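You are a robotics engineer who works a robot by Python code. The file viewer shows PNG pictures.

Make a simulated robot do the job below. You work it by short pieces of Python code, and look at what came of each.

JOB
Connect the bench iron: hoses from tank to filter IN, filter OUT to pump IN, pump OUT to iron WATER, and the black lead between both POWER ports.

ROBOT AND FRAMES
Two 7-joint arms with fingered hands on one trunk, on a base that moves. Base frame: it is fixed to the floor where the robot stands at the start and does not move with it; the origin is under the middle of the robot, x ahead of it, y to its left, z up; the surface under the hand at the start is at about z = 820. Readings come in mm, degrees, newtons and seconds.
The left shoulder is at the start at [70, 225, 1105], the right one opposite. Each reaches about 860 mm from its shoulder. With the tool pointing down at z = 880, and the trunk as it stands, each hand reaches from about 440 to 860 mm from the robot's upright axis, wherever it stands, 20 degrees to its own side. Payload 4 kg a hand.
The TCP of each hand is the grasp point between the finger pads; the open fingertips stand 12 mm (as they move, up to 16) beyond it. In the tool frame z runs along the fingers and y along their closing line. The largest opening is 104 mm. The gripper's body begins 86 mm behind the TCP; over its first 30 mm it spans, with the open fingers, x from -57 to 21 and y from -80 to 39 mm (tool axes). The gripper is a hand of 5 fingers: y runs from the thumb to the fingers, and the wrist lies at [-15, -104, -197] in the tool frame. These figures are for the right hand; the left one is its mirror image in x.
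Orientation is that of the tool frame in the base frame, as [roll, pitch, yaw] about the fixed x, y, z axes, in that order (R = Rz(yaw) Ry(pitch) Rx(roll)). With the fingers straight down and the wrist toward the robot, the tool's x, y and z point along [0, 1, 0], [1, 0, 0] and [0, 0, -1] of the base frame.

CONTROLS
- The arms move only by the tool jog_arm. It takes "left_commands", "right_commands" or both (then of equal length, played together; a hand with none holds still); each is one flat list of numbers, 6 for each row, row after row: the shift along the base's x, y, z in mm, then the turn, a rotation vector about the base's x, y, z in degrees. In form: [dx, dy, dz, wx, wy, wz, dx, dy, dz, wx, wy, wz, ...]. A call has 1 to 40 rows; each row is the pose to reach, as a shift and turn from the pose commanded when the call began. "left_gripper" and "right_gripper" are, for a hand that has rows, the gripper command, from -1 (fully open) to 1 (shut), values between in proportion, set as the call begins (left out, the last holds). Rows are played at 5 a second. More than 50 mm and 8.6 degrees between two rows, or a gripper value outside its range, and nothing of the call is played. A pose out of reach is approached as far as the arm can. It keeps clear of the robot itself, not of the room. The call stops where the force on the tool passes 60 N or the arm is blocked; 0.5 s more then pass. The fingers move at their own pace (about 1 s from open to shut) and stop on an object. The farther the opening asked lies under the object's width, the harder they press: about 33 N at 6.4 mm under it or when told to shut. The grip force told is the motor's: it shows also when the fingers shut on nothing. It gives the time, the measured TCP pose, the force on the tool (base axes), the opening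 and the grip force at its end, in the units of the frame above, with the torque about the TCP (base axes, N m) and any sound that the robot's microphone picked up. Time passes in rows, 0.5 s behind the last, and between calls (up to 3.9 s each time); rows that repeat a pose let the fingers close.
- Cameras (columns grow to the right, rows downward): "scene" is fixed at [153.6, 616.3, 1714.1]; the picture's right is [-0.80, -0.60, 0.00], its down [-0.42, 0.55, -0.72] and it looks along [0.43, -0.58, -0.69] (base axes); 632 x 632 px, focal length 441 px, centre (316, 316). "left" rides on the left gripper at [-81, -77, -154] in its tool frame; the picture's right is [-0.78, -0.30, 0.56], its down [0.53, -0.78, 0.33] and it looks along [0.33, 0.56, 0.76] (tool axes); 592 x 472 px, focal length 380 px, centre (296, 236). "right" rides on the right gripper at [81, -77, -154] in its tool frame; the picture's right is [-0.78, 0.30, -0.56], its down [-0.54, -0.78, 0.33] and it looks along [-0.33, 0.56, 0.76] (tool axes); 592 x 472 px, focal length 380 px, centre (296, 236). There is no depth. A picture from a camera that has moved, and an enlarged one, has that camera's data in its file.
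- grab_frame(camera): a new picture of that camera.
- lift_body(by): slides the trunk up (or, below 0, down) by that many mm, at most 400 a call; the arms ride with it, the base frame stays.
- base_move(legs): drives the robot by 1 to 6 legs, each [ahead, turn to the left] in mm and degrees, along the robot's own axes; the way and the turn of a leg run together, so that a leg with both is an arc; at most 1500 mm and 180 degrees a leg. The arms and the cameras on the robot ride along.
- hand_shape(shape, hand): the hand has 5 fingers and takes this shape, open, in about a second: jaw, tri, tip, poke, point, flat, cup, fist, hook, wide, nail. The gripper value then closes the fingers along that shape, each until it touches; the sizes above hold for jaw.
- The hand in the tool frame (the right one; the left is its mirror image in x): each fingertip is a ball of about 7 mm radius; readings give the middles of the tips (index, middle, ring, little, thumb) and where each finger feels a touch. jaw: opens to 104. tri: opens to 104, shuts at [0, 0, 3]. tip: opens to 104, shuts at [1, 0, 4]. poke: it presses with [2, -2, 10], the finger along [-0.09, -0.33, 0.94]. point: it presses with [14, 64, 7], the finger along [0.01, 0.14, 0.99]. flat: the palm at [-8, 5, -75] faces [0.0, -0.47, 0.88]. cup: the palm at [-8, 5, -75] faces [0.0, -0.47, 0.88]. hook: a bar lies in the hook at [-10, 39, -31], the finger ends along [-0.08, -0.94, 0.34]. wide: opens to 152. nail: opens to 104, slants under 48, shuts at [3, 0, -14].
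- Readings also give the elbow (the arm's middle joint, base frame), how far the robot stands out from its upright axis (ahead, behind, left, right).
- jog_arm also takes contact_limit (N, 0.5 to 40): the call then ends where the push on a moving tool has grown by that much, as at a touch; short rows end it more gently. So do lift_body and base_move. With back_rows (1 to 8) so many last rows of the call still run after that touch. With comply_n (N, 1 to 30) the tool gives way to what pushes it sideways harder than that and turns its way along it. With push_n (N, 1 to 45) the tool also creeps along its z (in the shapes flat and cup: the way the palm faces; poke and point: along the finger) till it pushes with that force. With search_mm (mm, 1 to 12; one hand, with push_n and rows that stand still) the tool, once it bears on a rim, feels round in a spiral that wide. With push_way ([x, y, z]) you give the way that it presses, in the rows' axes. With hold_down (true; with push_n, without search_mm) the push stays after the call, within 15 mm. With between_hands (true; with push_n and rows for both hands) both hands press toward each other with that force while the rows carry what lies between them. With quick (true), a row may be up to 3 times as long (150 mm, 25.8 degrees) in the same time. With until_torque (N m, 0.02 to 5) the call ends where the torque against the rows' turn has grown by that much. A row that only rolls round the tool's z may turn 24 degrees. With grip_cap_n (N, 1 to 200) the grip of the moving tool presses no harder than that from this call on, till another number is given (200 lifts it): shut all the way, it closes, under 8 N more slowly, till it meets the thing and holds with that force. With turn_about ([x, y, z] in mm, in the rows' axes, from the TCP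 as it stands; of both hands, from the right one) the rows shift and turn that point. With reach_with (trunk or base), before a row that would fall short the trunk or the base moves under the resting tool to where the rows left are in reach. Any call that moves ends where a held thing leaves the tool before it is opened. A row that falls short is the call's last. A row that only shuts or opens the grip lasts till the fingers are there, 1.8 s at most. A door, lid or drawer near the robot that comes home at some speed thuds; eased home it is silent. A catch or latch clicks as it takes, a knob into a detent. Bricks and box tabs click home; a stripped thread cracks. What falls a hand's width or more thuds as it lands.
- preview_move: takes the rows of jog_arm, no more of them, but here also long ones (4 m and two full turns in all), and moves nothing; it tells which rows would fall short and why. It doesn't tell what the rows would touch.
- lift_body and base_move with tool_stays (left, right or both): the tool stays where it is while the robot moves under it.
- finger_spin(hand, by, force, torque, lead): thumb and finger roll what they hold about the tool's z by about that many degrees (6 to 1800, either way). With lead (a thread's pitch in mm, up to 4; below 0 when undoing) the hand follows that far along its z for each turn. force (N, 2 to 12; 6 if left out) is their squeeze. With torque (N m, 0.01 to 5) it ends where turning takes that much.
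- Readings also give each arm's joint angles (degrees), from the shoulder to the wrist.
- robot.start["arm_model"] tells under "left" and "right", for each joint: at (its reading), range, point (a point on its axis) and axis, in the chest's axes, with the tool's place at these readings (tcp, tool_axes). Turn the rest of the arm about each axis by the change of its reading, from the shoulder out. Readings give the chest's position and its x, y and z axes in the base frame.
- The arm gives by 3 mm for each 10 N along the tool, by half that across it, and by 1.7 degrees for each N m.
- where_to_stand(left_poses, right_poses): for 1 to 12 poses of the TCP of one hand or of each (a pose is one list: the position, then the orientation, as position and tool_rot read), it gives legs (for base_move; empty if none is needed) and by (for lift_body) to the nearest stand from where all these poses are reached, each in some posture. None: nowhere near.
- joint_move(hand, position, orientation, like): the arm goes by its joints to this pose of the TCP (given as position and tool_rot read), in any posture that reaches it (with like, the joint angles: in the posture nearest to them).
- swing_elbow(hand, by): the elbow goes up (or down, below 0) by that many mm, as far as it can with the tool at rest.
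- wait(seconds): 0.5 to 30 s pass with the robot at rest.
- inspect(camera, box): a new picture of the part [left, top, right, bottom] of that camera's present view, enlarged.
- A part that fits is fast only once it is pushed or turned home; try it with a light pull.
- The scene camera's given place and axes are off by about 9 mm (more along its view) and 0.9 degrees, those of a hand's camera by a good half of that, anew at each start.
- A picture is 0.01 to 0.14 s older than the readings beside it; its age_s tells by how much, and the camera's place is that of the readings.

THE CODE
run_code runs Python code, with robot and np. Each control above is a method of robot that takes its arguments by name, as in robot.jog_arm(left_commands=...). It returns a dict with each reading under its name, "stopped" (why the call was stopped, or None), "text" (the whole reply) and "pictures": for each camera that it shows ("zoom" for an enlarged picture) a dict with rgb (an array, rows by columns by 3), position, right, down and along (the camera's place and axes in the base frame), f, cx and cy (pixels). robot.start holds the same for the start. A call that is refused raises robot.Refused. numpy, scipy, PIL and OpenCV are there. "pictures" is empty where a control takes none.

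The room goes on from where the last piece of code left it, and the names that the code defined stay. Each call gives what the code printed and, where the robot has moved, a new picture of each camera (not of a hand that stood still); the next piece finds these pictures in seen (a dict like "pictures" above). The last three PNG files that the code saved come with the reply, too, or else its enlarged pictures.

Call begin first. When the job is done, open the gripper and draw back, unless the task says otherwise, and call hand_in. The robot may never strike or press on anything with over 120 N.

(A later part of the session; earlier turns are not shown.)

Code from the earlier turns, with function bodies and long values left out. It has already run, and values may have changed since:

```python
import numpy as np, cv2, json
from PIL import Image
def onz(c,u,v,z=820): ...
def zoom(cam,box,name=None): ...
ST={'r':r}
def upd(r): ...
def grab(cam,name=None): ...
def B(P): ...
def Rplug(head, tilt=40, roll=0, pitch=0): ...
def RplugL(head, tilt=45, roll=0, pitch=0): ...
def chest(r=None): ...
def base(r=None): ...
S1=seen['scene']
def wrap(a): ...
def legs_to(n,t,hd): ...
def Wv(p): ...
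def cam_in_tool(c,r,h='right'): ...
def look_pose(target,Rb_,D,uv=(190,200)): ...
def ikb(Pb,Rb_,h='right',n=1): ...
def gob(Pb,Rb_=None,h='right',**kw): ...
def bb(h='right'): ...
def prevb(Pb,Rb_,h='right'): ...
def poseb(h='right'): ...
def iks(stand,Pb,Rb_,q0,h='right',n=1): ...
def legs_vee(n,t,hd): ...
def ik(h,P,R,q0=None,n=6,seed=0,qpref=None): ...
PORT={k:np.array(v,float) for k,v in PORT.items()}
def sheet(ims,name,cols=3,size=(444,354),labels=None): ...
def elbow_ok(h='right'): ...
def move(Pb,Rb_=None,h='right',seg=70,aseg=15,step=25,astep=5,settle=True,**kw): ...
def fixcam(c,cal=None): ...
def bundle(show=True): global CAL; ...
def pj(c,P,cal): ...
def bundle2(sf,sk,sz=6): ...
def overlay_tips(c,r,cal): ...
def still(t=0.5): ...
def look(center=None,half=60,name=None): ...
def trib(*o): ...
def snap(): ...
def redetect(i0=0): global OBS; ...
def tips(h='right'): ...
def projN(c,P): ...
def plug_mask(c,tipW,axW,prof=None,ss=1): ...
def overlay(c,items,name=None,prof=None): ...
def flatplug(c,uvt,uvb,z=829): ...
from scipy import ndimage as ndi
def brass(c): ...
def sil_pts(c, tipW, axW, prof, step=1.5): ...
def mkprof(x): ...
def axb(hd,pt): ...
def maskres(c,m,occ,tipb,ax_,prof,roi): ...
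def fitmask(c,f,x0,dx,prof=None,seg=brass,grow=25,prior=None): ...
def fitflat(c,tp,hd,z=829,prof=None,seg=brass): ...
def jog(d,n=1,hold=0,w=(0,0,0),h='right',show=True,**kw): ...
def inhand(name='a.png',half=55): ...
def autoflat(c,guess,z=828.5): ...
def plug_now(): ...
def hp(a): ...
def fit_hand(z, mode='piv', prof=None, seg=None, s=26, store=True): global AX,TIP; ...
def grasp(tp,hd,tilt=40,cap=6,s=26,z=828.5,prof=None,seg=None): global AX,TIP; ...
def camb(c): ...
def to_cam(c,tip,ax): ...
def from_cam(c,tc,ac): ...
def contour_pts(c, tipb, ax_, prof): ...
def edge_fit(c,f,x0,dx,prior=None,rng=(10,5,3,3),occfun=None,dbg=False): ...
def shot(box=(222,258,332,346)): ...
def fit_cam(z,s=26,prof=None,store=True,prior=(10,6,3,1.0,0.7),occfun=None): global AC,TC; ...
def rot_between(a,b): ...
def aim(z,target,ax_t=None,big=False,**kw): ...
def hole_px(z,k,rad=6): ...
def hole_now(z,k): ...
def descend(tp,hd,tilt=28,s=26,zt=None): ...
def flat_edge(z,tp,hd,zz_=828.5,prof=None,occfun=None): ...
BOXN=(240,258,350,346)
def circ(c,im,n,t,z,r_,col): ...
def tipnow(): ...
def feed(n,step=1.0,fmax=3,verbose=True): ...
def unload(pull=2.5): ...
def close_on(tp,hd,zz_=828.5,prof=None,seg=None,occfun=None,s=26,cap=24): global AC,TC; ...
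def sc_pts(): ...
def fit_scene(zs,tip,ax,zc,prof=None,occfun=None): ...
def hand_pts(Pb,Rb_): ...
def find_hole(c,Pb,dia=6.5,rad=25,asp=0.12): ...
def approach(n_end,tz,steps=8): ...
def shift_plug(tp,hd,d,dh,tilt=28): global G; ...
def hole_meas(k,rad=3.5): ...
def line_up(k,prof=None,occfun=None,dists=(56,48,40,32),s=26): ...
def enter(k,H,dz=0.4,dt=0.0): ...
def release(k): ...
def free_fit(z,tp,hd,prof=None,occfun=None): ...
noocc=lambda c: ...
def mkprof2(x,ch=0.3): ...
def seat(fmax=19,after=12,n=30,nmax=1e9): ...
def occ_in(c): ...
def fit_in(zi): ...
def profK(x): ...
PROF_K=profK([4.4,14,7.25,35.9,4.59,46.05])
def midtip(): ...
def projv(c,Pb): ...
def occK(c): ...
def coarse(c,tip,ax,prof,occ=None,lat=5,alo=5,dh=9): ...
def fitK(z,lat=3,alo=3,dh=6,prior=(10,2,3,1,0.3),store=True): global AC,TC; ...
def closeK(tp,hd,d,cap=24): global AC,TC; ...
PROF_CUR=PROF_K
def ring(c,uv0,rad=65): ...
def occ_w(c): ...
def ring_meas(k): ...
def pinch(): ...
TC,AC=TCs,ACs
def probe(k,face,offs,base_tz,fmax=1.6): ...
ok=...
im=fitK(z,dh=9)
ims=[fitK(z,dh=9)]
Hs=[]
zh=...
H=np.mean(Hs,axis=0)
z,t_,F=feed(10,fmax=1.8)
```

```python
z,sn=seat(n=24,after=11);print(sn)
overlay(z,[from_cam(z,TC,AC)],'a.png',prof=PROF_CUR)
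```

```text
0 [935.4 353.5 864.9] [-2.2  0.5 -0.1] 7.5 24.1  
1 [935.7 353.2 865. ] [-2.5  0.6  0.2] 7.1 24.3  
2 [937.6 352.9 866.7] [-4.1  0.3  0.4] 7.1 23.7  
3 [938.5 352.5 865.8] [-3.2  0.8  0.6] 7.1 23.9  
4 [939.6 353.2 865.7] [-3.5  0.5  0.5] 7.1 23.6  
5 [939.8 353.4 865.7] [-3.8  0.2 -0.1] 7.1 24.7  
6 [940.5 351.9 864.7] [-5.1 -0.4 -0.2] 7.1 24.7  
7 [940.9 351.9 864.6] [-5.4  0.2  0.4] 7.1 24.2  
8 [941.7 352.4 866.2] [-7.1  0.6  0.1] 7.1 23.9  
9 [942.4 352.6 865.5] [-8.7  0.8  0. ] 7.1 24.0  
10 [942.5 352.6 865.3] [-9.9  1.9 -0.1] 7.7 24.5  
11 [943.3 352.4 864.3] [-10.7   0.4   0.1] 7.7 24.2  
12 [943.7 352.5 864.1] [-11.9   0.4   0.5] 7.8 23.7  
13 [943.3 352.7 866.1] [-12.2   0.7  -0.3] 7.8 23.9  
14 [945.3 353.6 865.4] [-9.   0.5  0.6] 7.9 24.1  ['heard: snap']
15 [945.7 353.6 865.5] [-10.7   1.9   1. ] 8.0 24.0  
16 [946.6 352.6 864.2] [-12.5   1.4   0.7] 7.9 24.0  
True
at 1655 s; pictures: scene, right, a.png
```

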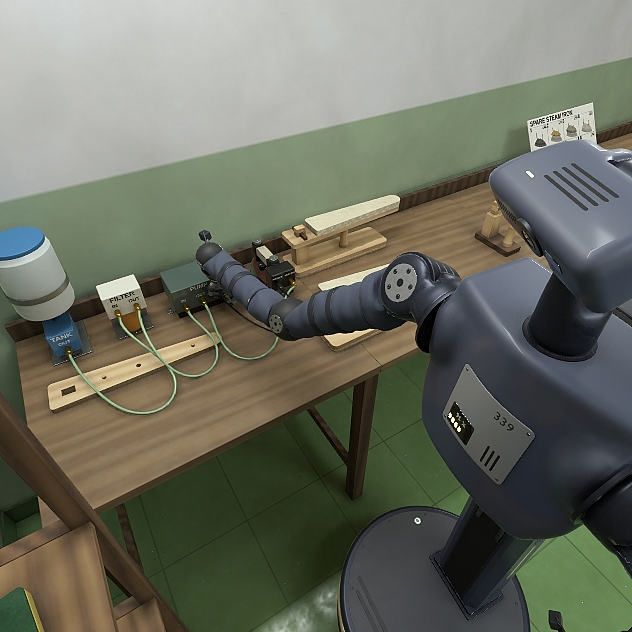

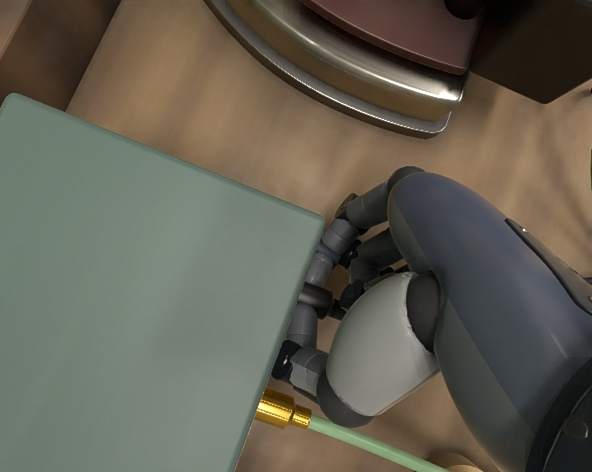

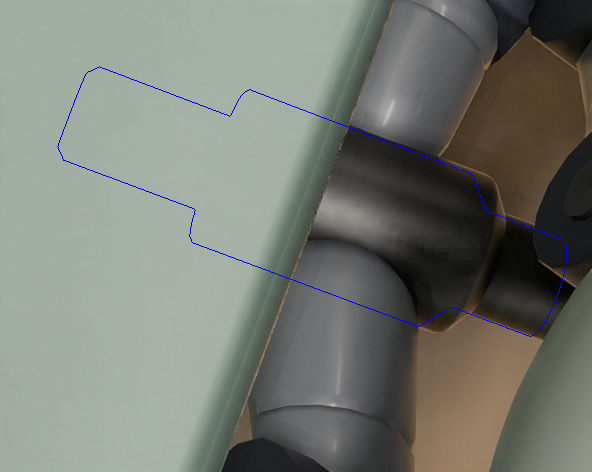

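```python
z=unload()
r=jog([1,0,0],1,1,show=False)
r=jog([0,0,0],1,5,right_gripper=0.48);print(r.get('right_touch'))
r=jog([-15,-8,32],6,1,contact_limit=3)
if not r['stopped']: r=jog([-35,0,25],5,1,contact_limit=3)
if not r['stopped']: ok=move([850,385,930],Rplug(0,20,25),step=10,astep=3,contact_limit=3)
z=look([915,400,866],95,'a.png')
```

```text
back -3.0 [947.  354.  865.5] [-5.5  1.2 -0.7]  
back -3.0 [945.8 352.  865.2] [-1.9  2.   0.2]  
back -1.8 [945.3 353.3 865.2] [2.1 3.5 0.5]  
P [918.  356.2 851.3] F [0.1 0.5 0.1] w 27.4 gf 0.0 q [ 34  38  67  50 -35 -84 113] el [ 539.  312. 1044.] stop None
None
P [904.8 346.1 883.2] F [ 0.2 -0.1  1.3] w 27.4 gf 0.1 q [ 33  35  68  61 -35 -91 108] el [ 523.  314. 1036.] stop None
P [869.4 347.7 908.6] F [ 0.6  0.4 -1. ] w 27.4 gf 0.2 q [ 32  30  66  74 -35 -99 105] el [ 501.  322. 1017.] stop None
P [851.4 385.1 931. ] F [0.1 0.  0.3] w 27.4 gf 0.0 q [  35   28   62   77  -37 -102  106] el [ 491.  343. 1017.] stop None
at 1667 s; pictures: scene, right, a.png
```

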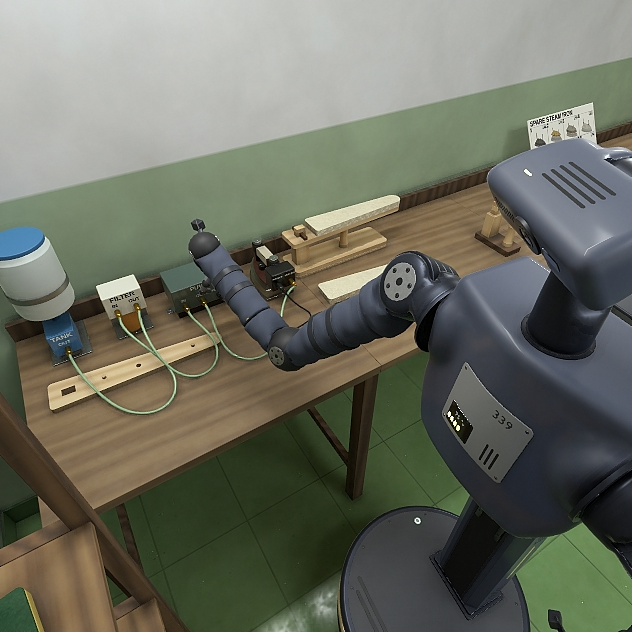

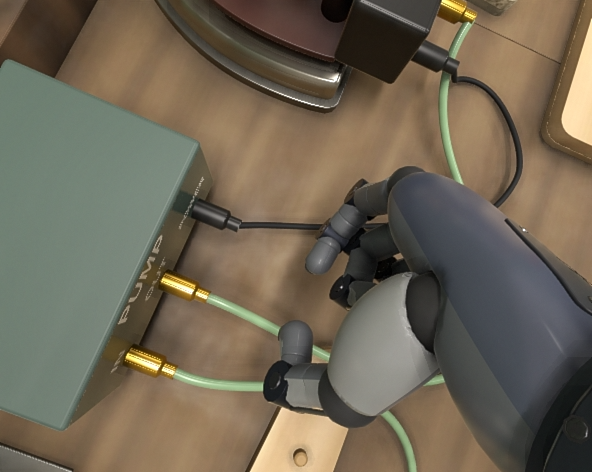

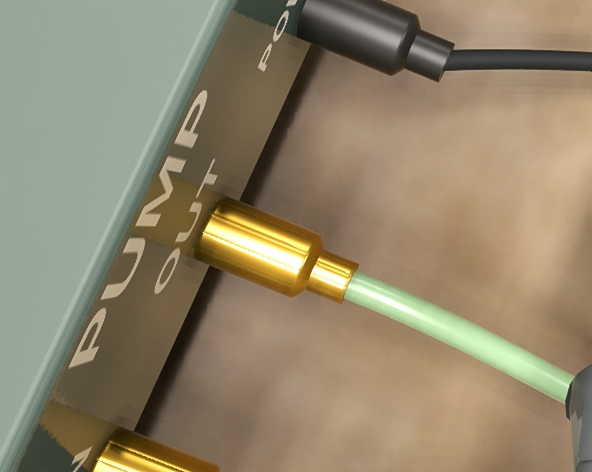

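```python
ok=move([760,380,1000],Rplug(10,20,18),step=15,astep=4,contact_limit=3)
r=upd(robot.base_move(legs=[[-190,0]],tool_stays='right'));print(r['stopped']);print(base())
ok=move([620,260,1020],Rplug(35,20,5),step=15,astep=4,contact_limit=3)
c1=look();zi=look([790,185,880],80)
Image.fromarray(c1['rgb']).resize((1184,944),Image.LANCZOS).save('a.png')
Image.fromarray(zi['rgb']).save('b.png')
```

```text
P [ 759.7  380.5 1001.5] F [-0.2 -0.2 -0.3] w 27.4 gf 0.0 q [  45   12   63  103  -60 -106   78] el [ 415.  411. 1029.] stop None
None
[ 53.3 -48.7  84. ]
P [ 618.3  260.7 1019.1] F [-0.7 -0.   0.2] w 27.4 gf 0.1 q [  34   -2   40  118  -65 -111   67] el [310. 195. 983.] stop None
at 1687 s; pictures: scene, right, left, a.png, b.png
```

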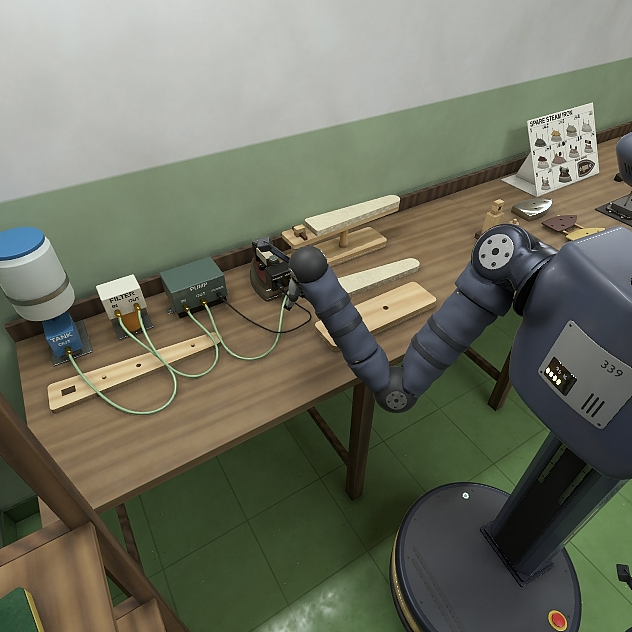

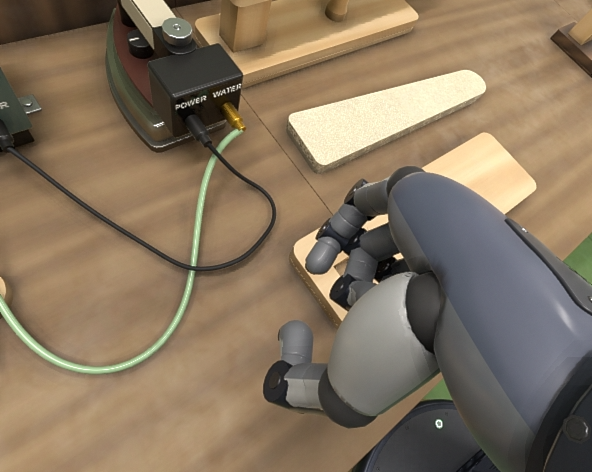

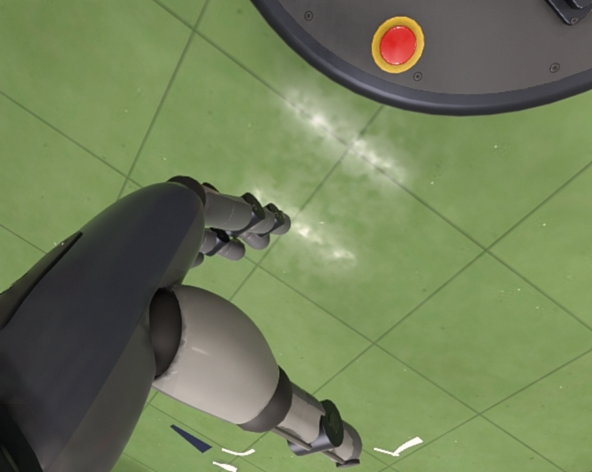

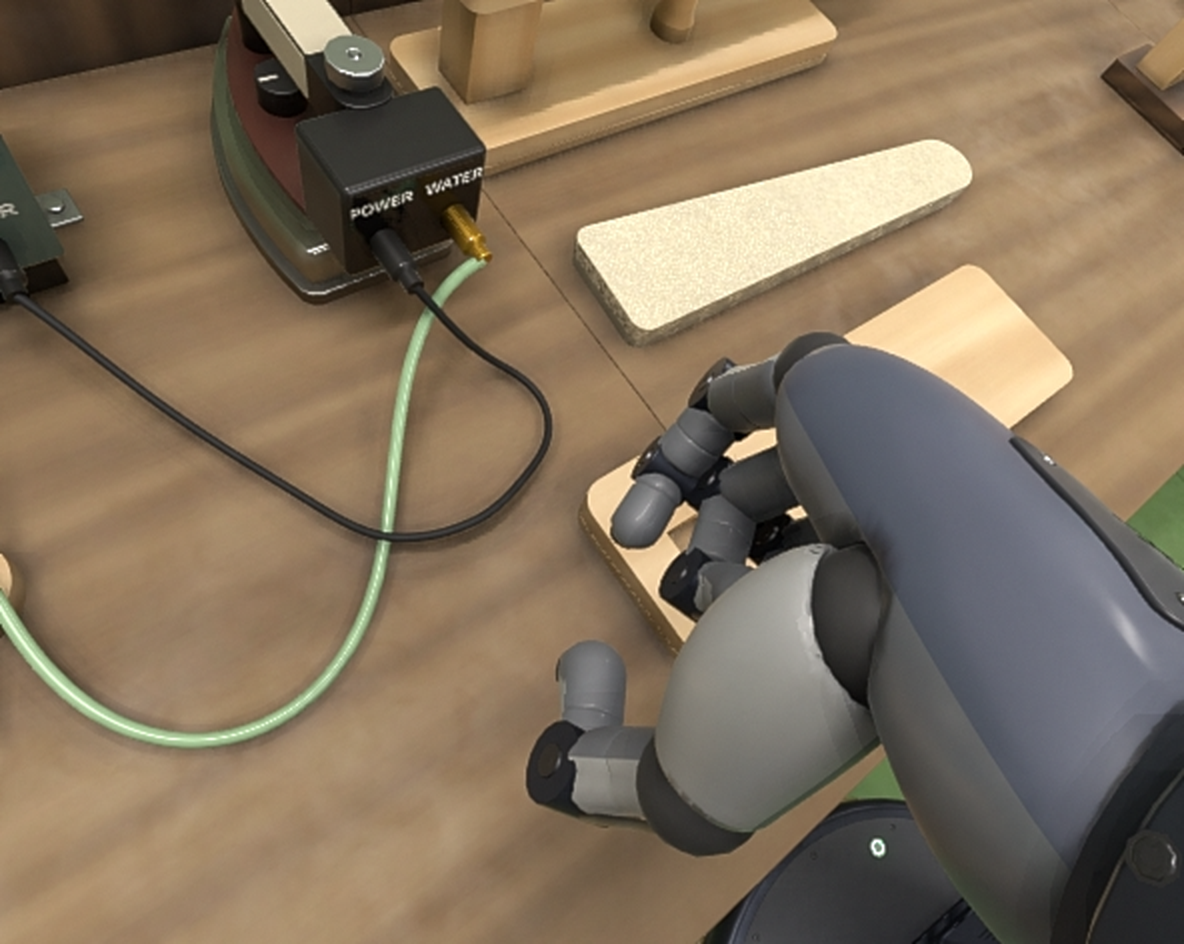

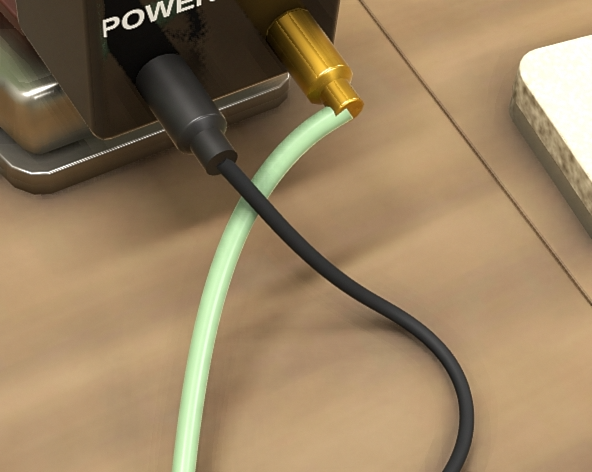

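```python
ok=move([690,290,990],Rplug(20,20,-12),step=15,astep=4,contact_limit=3)
c3=look()
def green(c):
    h=cv2.cvtColor(c['rgb'],cv2.COLOR_RGB2HSV);return (h[...,0]>33)&(h[...,0]<70)&(h[...,1]>40)&(h[...,2]>120)
g1=green(c1);dt3=ndi.distance_transform_edt(green(c3))-ndi.distance_transform_edt(~green(c3))
pts=[]
for v in [134,142,152,165,180,200,220,240,260,285,310,330,345,360]:
    us=np.where(g1[v,120:245])[0]
    if len(us)==0: continue
    u=120+us.mean()+.5;zs=np.arange(820,905,0.5);Ps=np.array([B(onz(c1,u,v+.5,z_)) for z_ in zs]);uv=projv(c3,Ps)
    sc_=ndi.map_coordinates(dt3,[uv[:,1]-.5,uv[:,0]-.5],order=1,cval=-99);i=sc_.argmax();pts.append(Ps[i]);print(v,round(u),Ps[i],round(sc_[i],1))
Image.fromarray(c3['rgb']).resize((1184,944),Image.LANCZOS).save('a.png')
```

```text
P [690.8 289.  990.3] F [ 0.3  0.2 -0.3] w 27.4 gf 0.1 q [  39    6   37   86  -77 -107   90] el [ 354.  208. 1004.] stop None
134 234 [805.3 171.4 902. ] 2.0
142 225 [809.  177.8 888.5] 2.9
152 220 [803.7 186.4 883. ] -1.2
165 210 [800.2 199.  872.5] 3.0
180 206 [792.3 209.  862. ] 3.5
200 201 [779.2 221.4 850.5] 3.0
220 198 [764.2 232.7 841. ] 3.9
240 196 [745.7 245.8 840. ] 2.0
260 194 [730.3 256.7 832. ] 2.2
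285 190 [711.  272.5 826. ] 4.0
310 182 [693.1 291.1 824.5] 3.9
330 170 [681.9 309.1 823.5] 3.5
345 157 [675.7 325.3 824.5] 4.0
360 136 [674.8 346.9 820. ] -99.0
at 1692 s; pictures: scene, right, a.png
```

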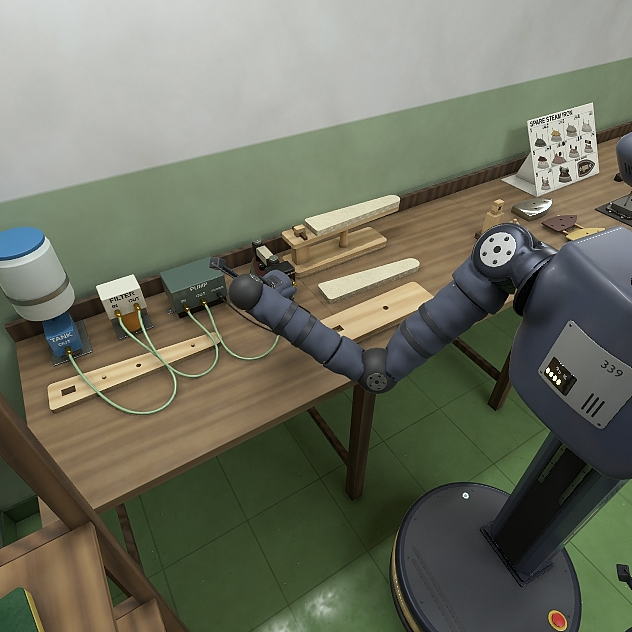

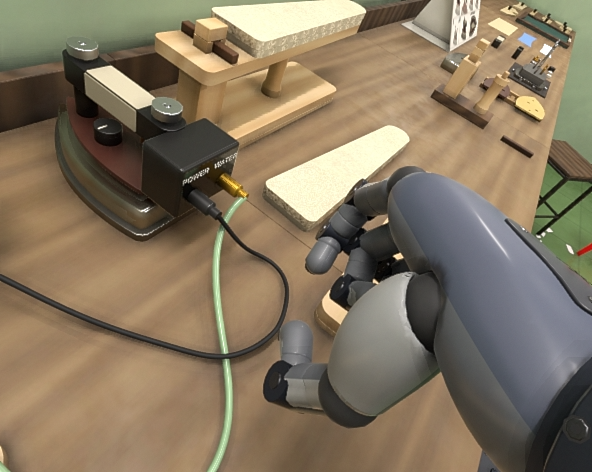

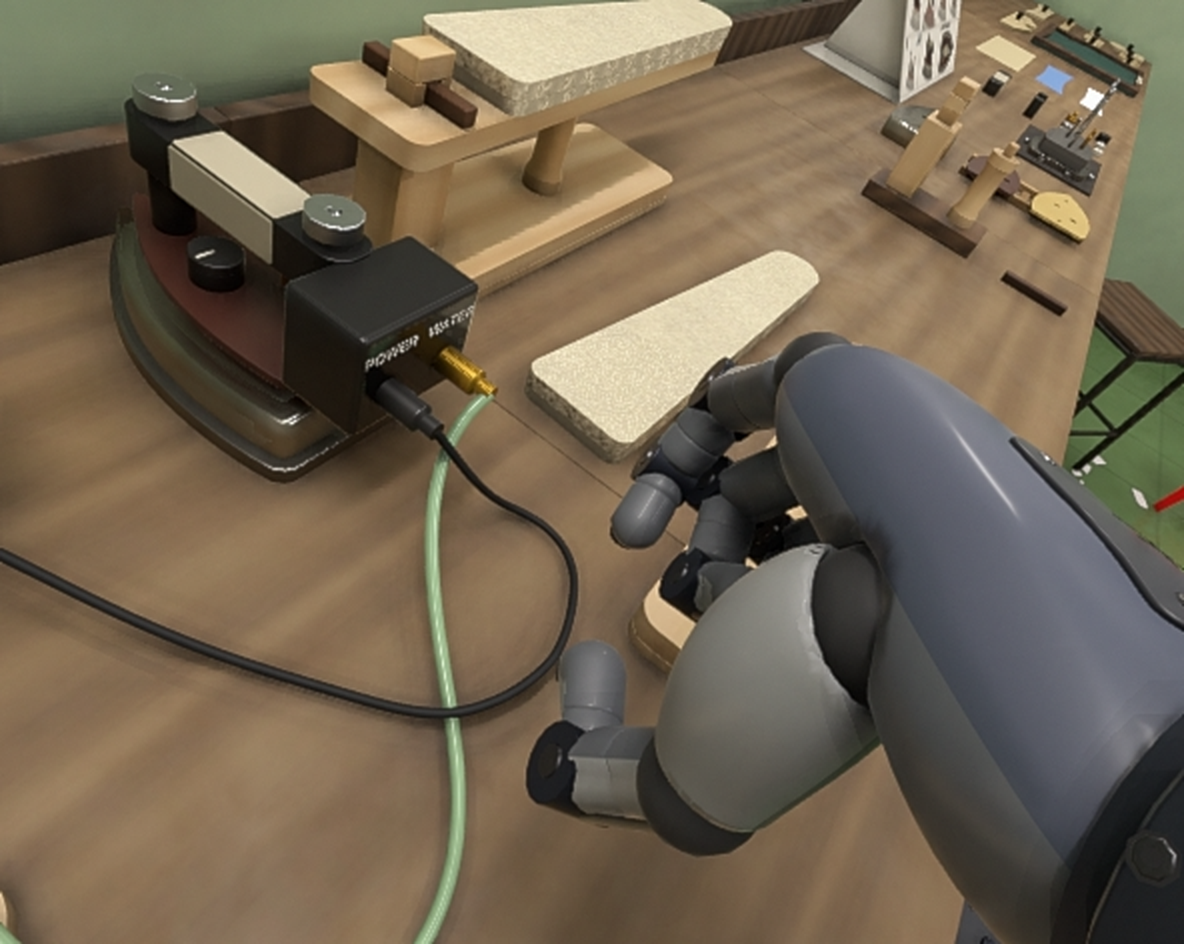

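```python
ok=move([600,180,1040],Rplug(50,20,0),step=15,astep=4,contact_limit=3)
r=upd(robot.hand_shape(shape='jaw',hand='right'))
r=jog([0,0,0],1,5,right_gripper=-1)
r=upd(robot.base_move(legs=[[-200,0]]));print(r['stopped']);print(base());bb()
r=upd(robot.wait(seconds=5))
ims=[zoom('scene',b)['rgb'] for b in ([30,305,110,385],[90,270,170,350],[160,255,240,335],[245,235,325,315])]
sheet(ims,'a.png',cols=2,size=(600,600))
c=grab('scene')
A=S1['rgb'] if isinstance(S1,dict) else S1
sheet([np.array(Image.fromarray(A[150:480,0:480]).resize((960,660),Image.LANCZOS)),np.array(Image.fromarray(c['rgb'][150:480,0:480]).resize((960,660),Image.LANCZOS))],'b.png',cols=2,size=(960,660))
```

```text
P [ 600.8  180.4 1039.4] F [-0.3 -0.1  0.2] w 27.4 gf 0.0 q [  25   -1   44  139  -56 -111   43] el [303. 149. 955.] stop None
P [ 600.9  180.4 1039.5] F [ 0.1  0.2 -0. ] w 95.0 gf 0.1 q [  25   -1   44  139  -56 -111   43] el [303. 149. 955.] stop None
None
[  36.1 -243.    84.2]
P [ 578.8  -16.2 1040.8] F [-1.6  0.1 -0.5] w 95.0 gf 0.1 q [  25   -1   44  139  -56 -111   43] el [283. -45. 956.] stop None
at 1711 s; pictures: scene, right, left, a.png, b.png
```

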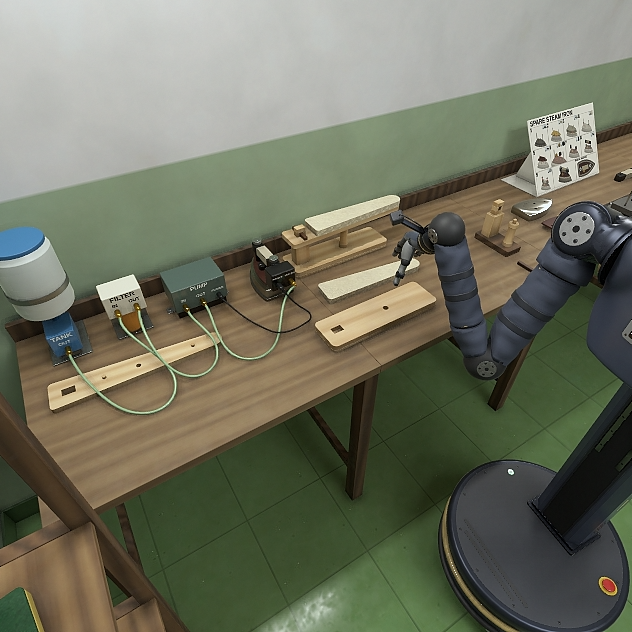

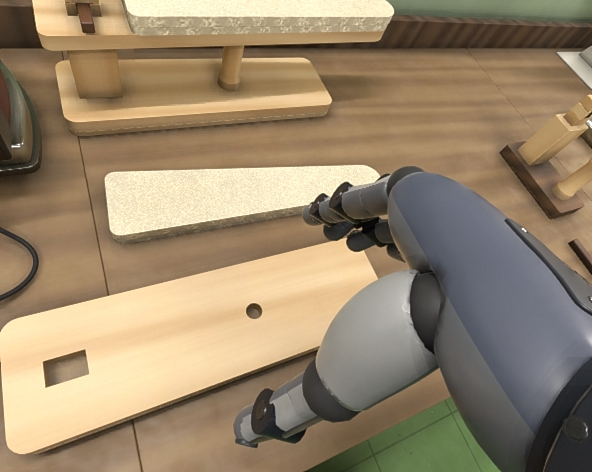

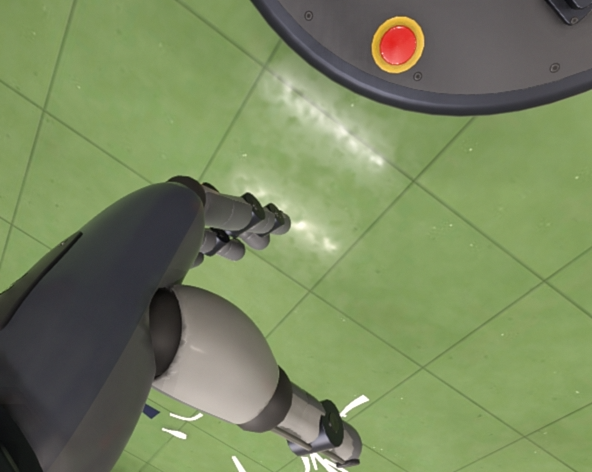

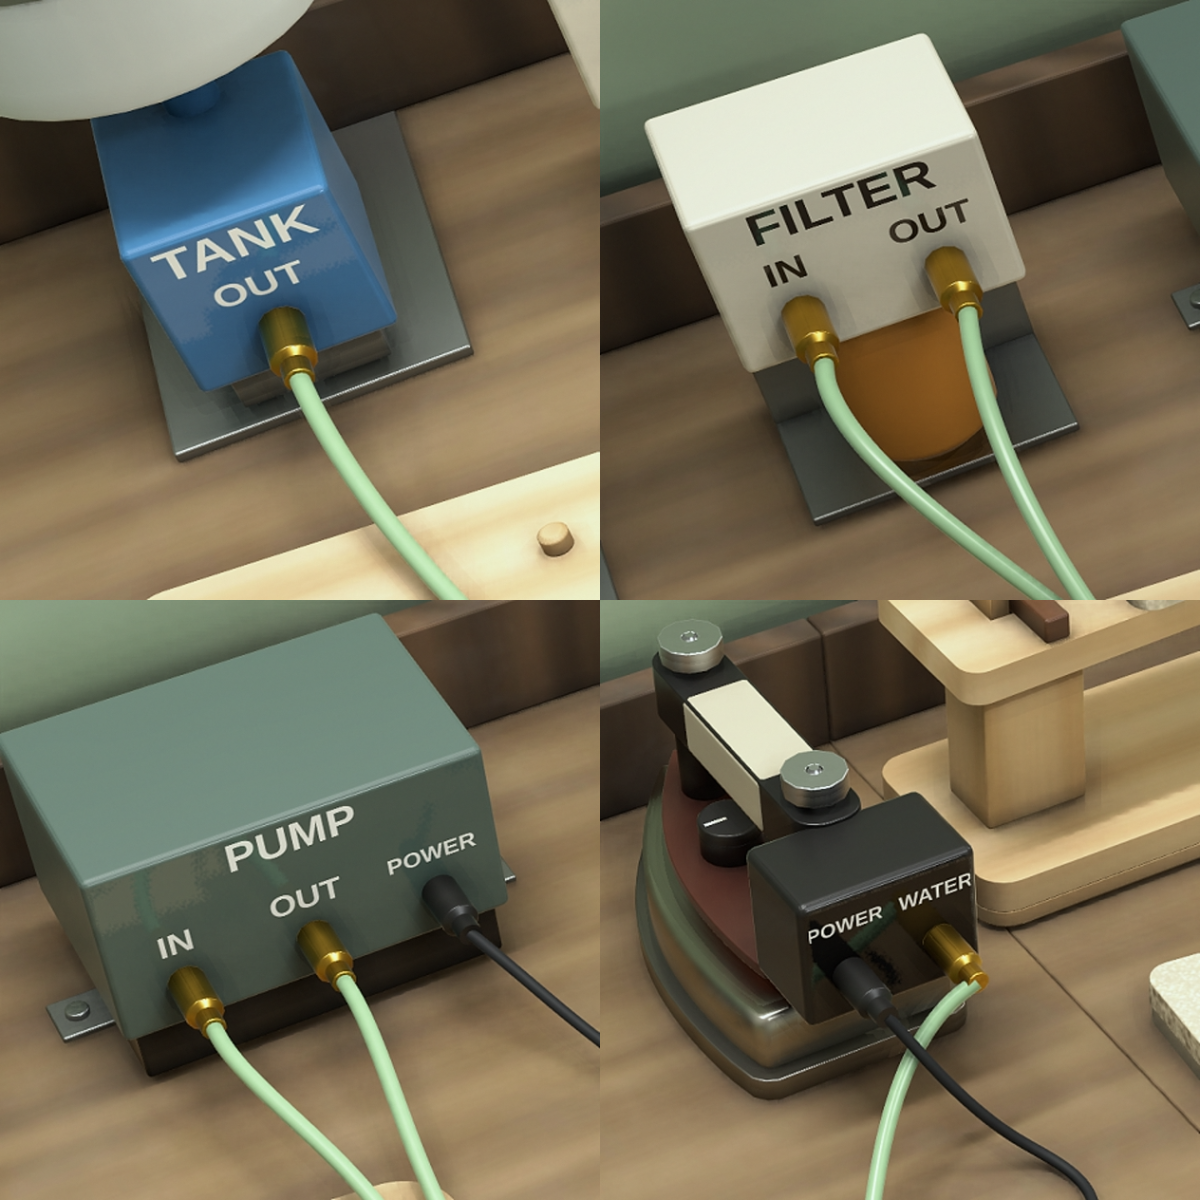

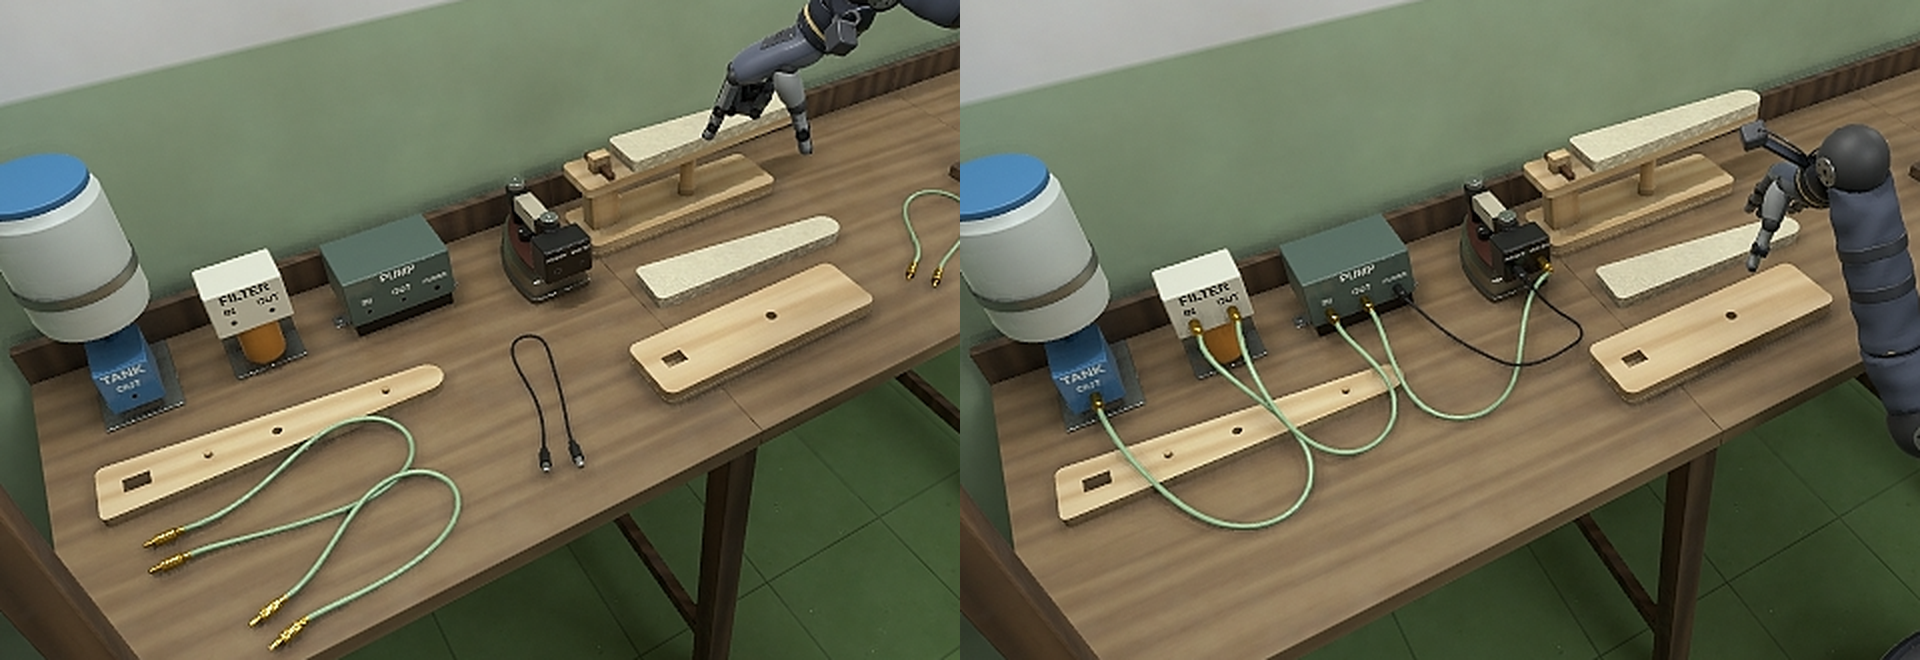

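```python
z=zoom('scene',[105,295,225,415],'a.png')
z=zoom('scene',[135,330,195,390],'b.png')
print(ST['r']['left_gripper_width'],ST['r']['right_gripper_width'])
```

```text
104.0 95.0
at 1714 s; pictures: a.png, b.png
```

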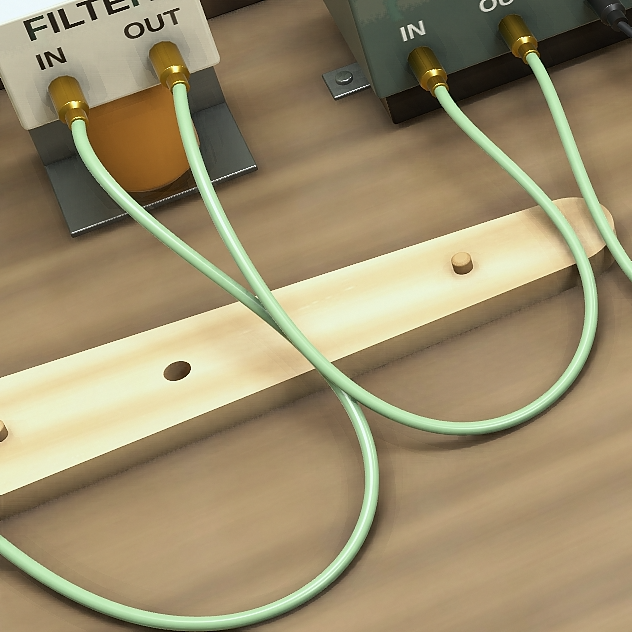

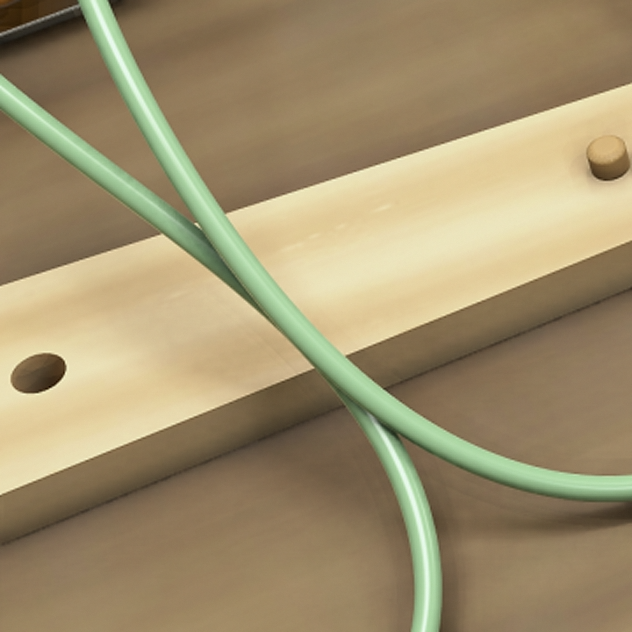

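Request:
hand_in()

```text
Handed in.
```

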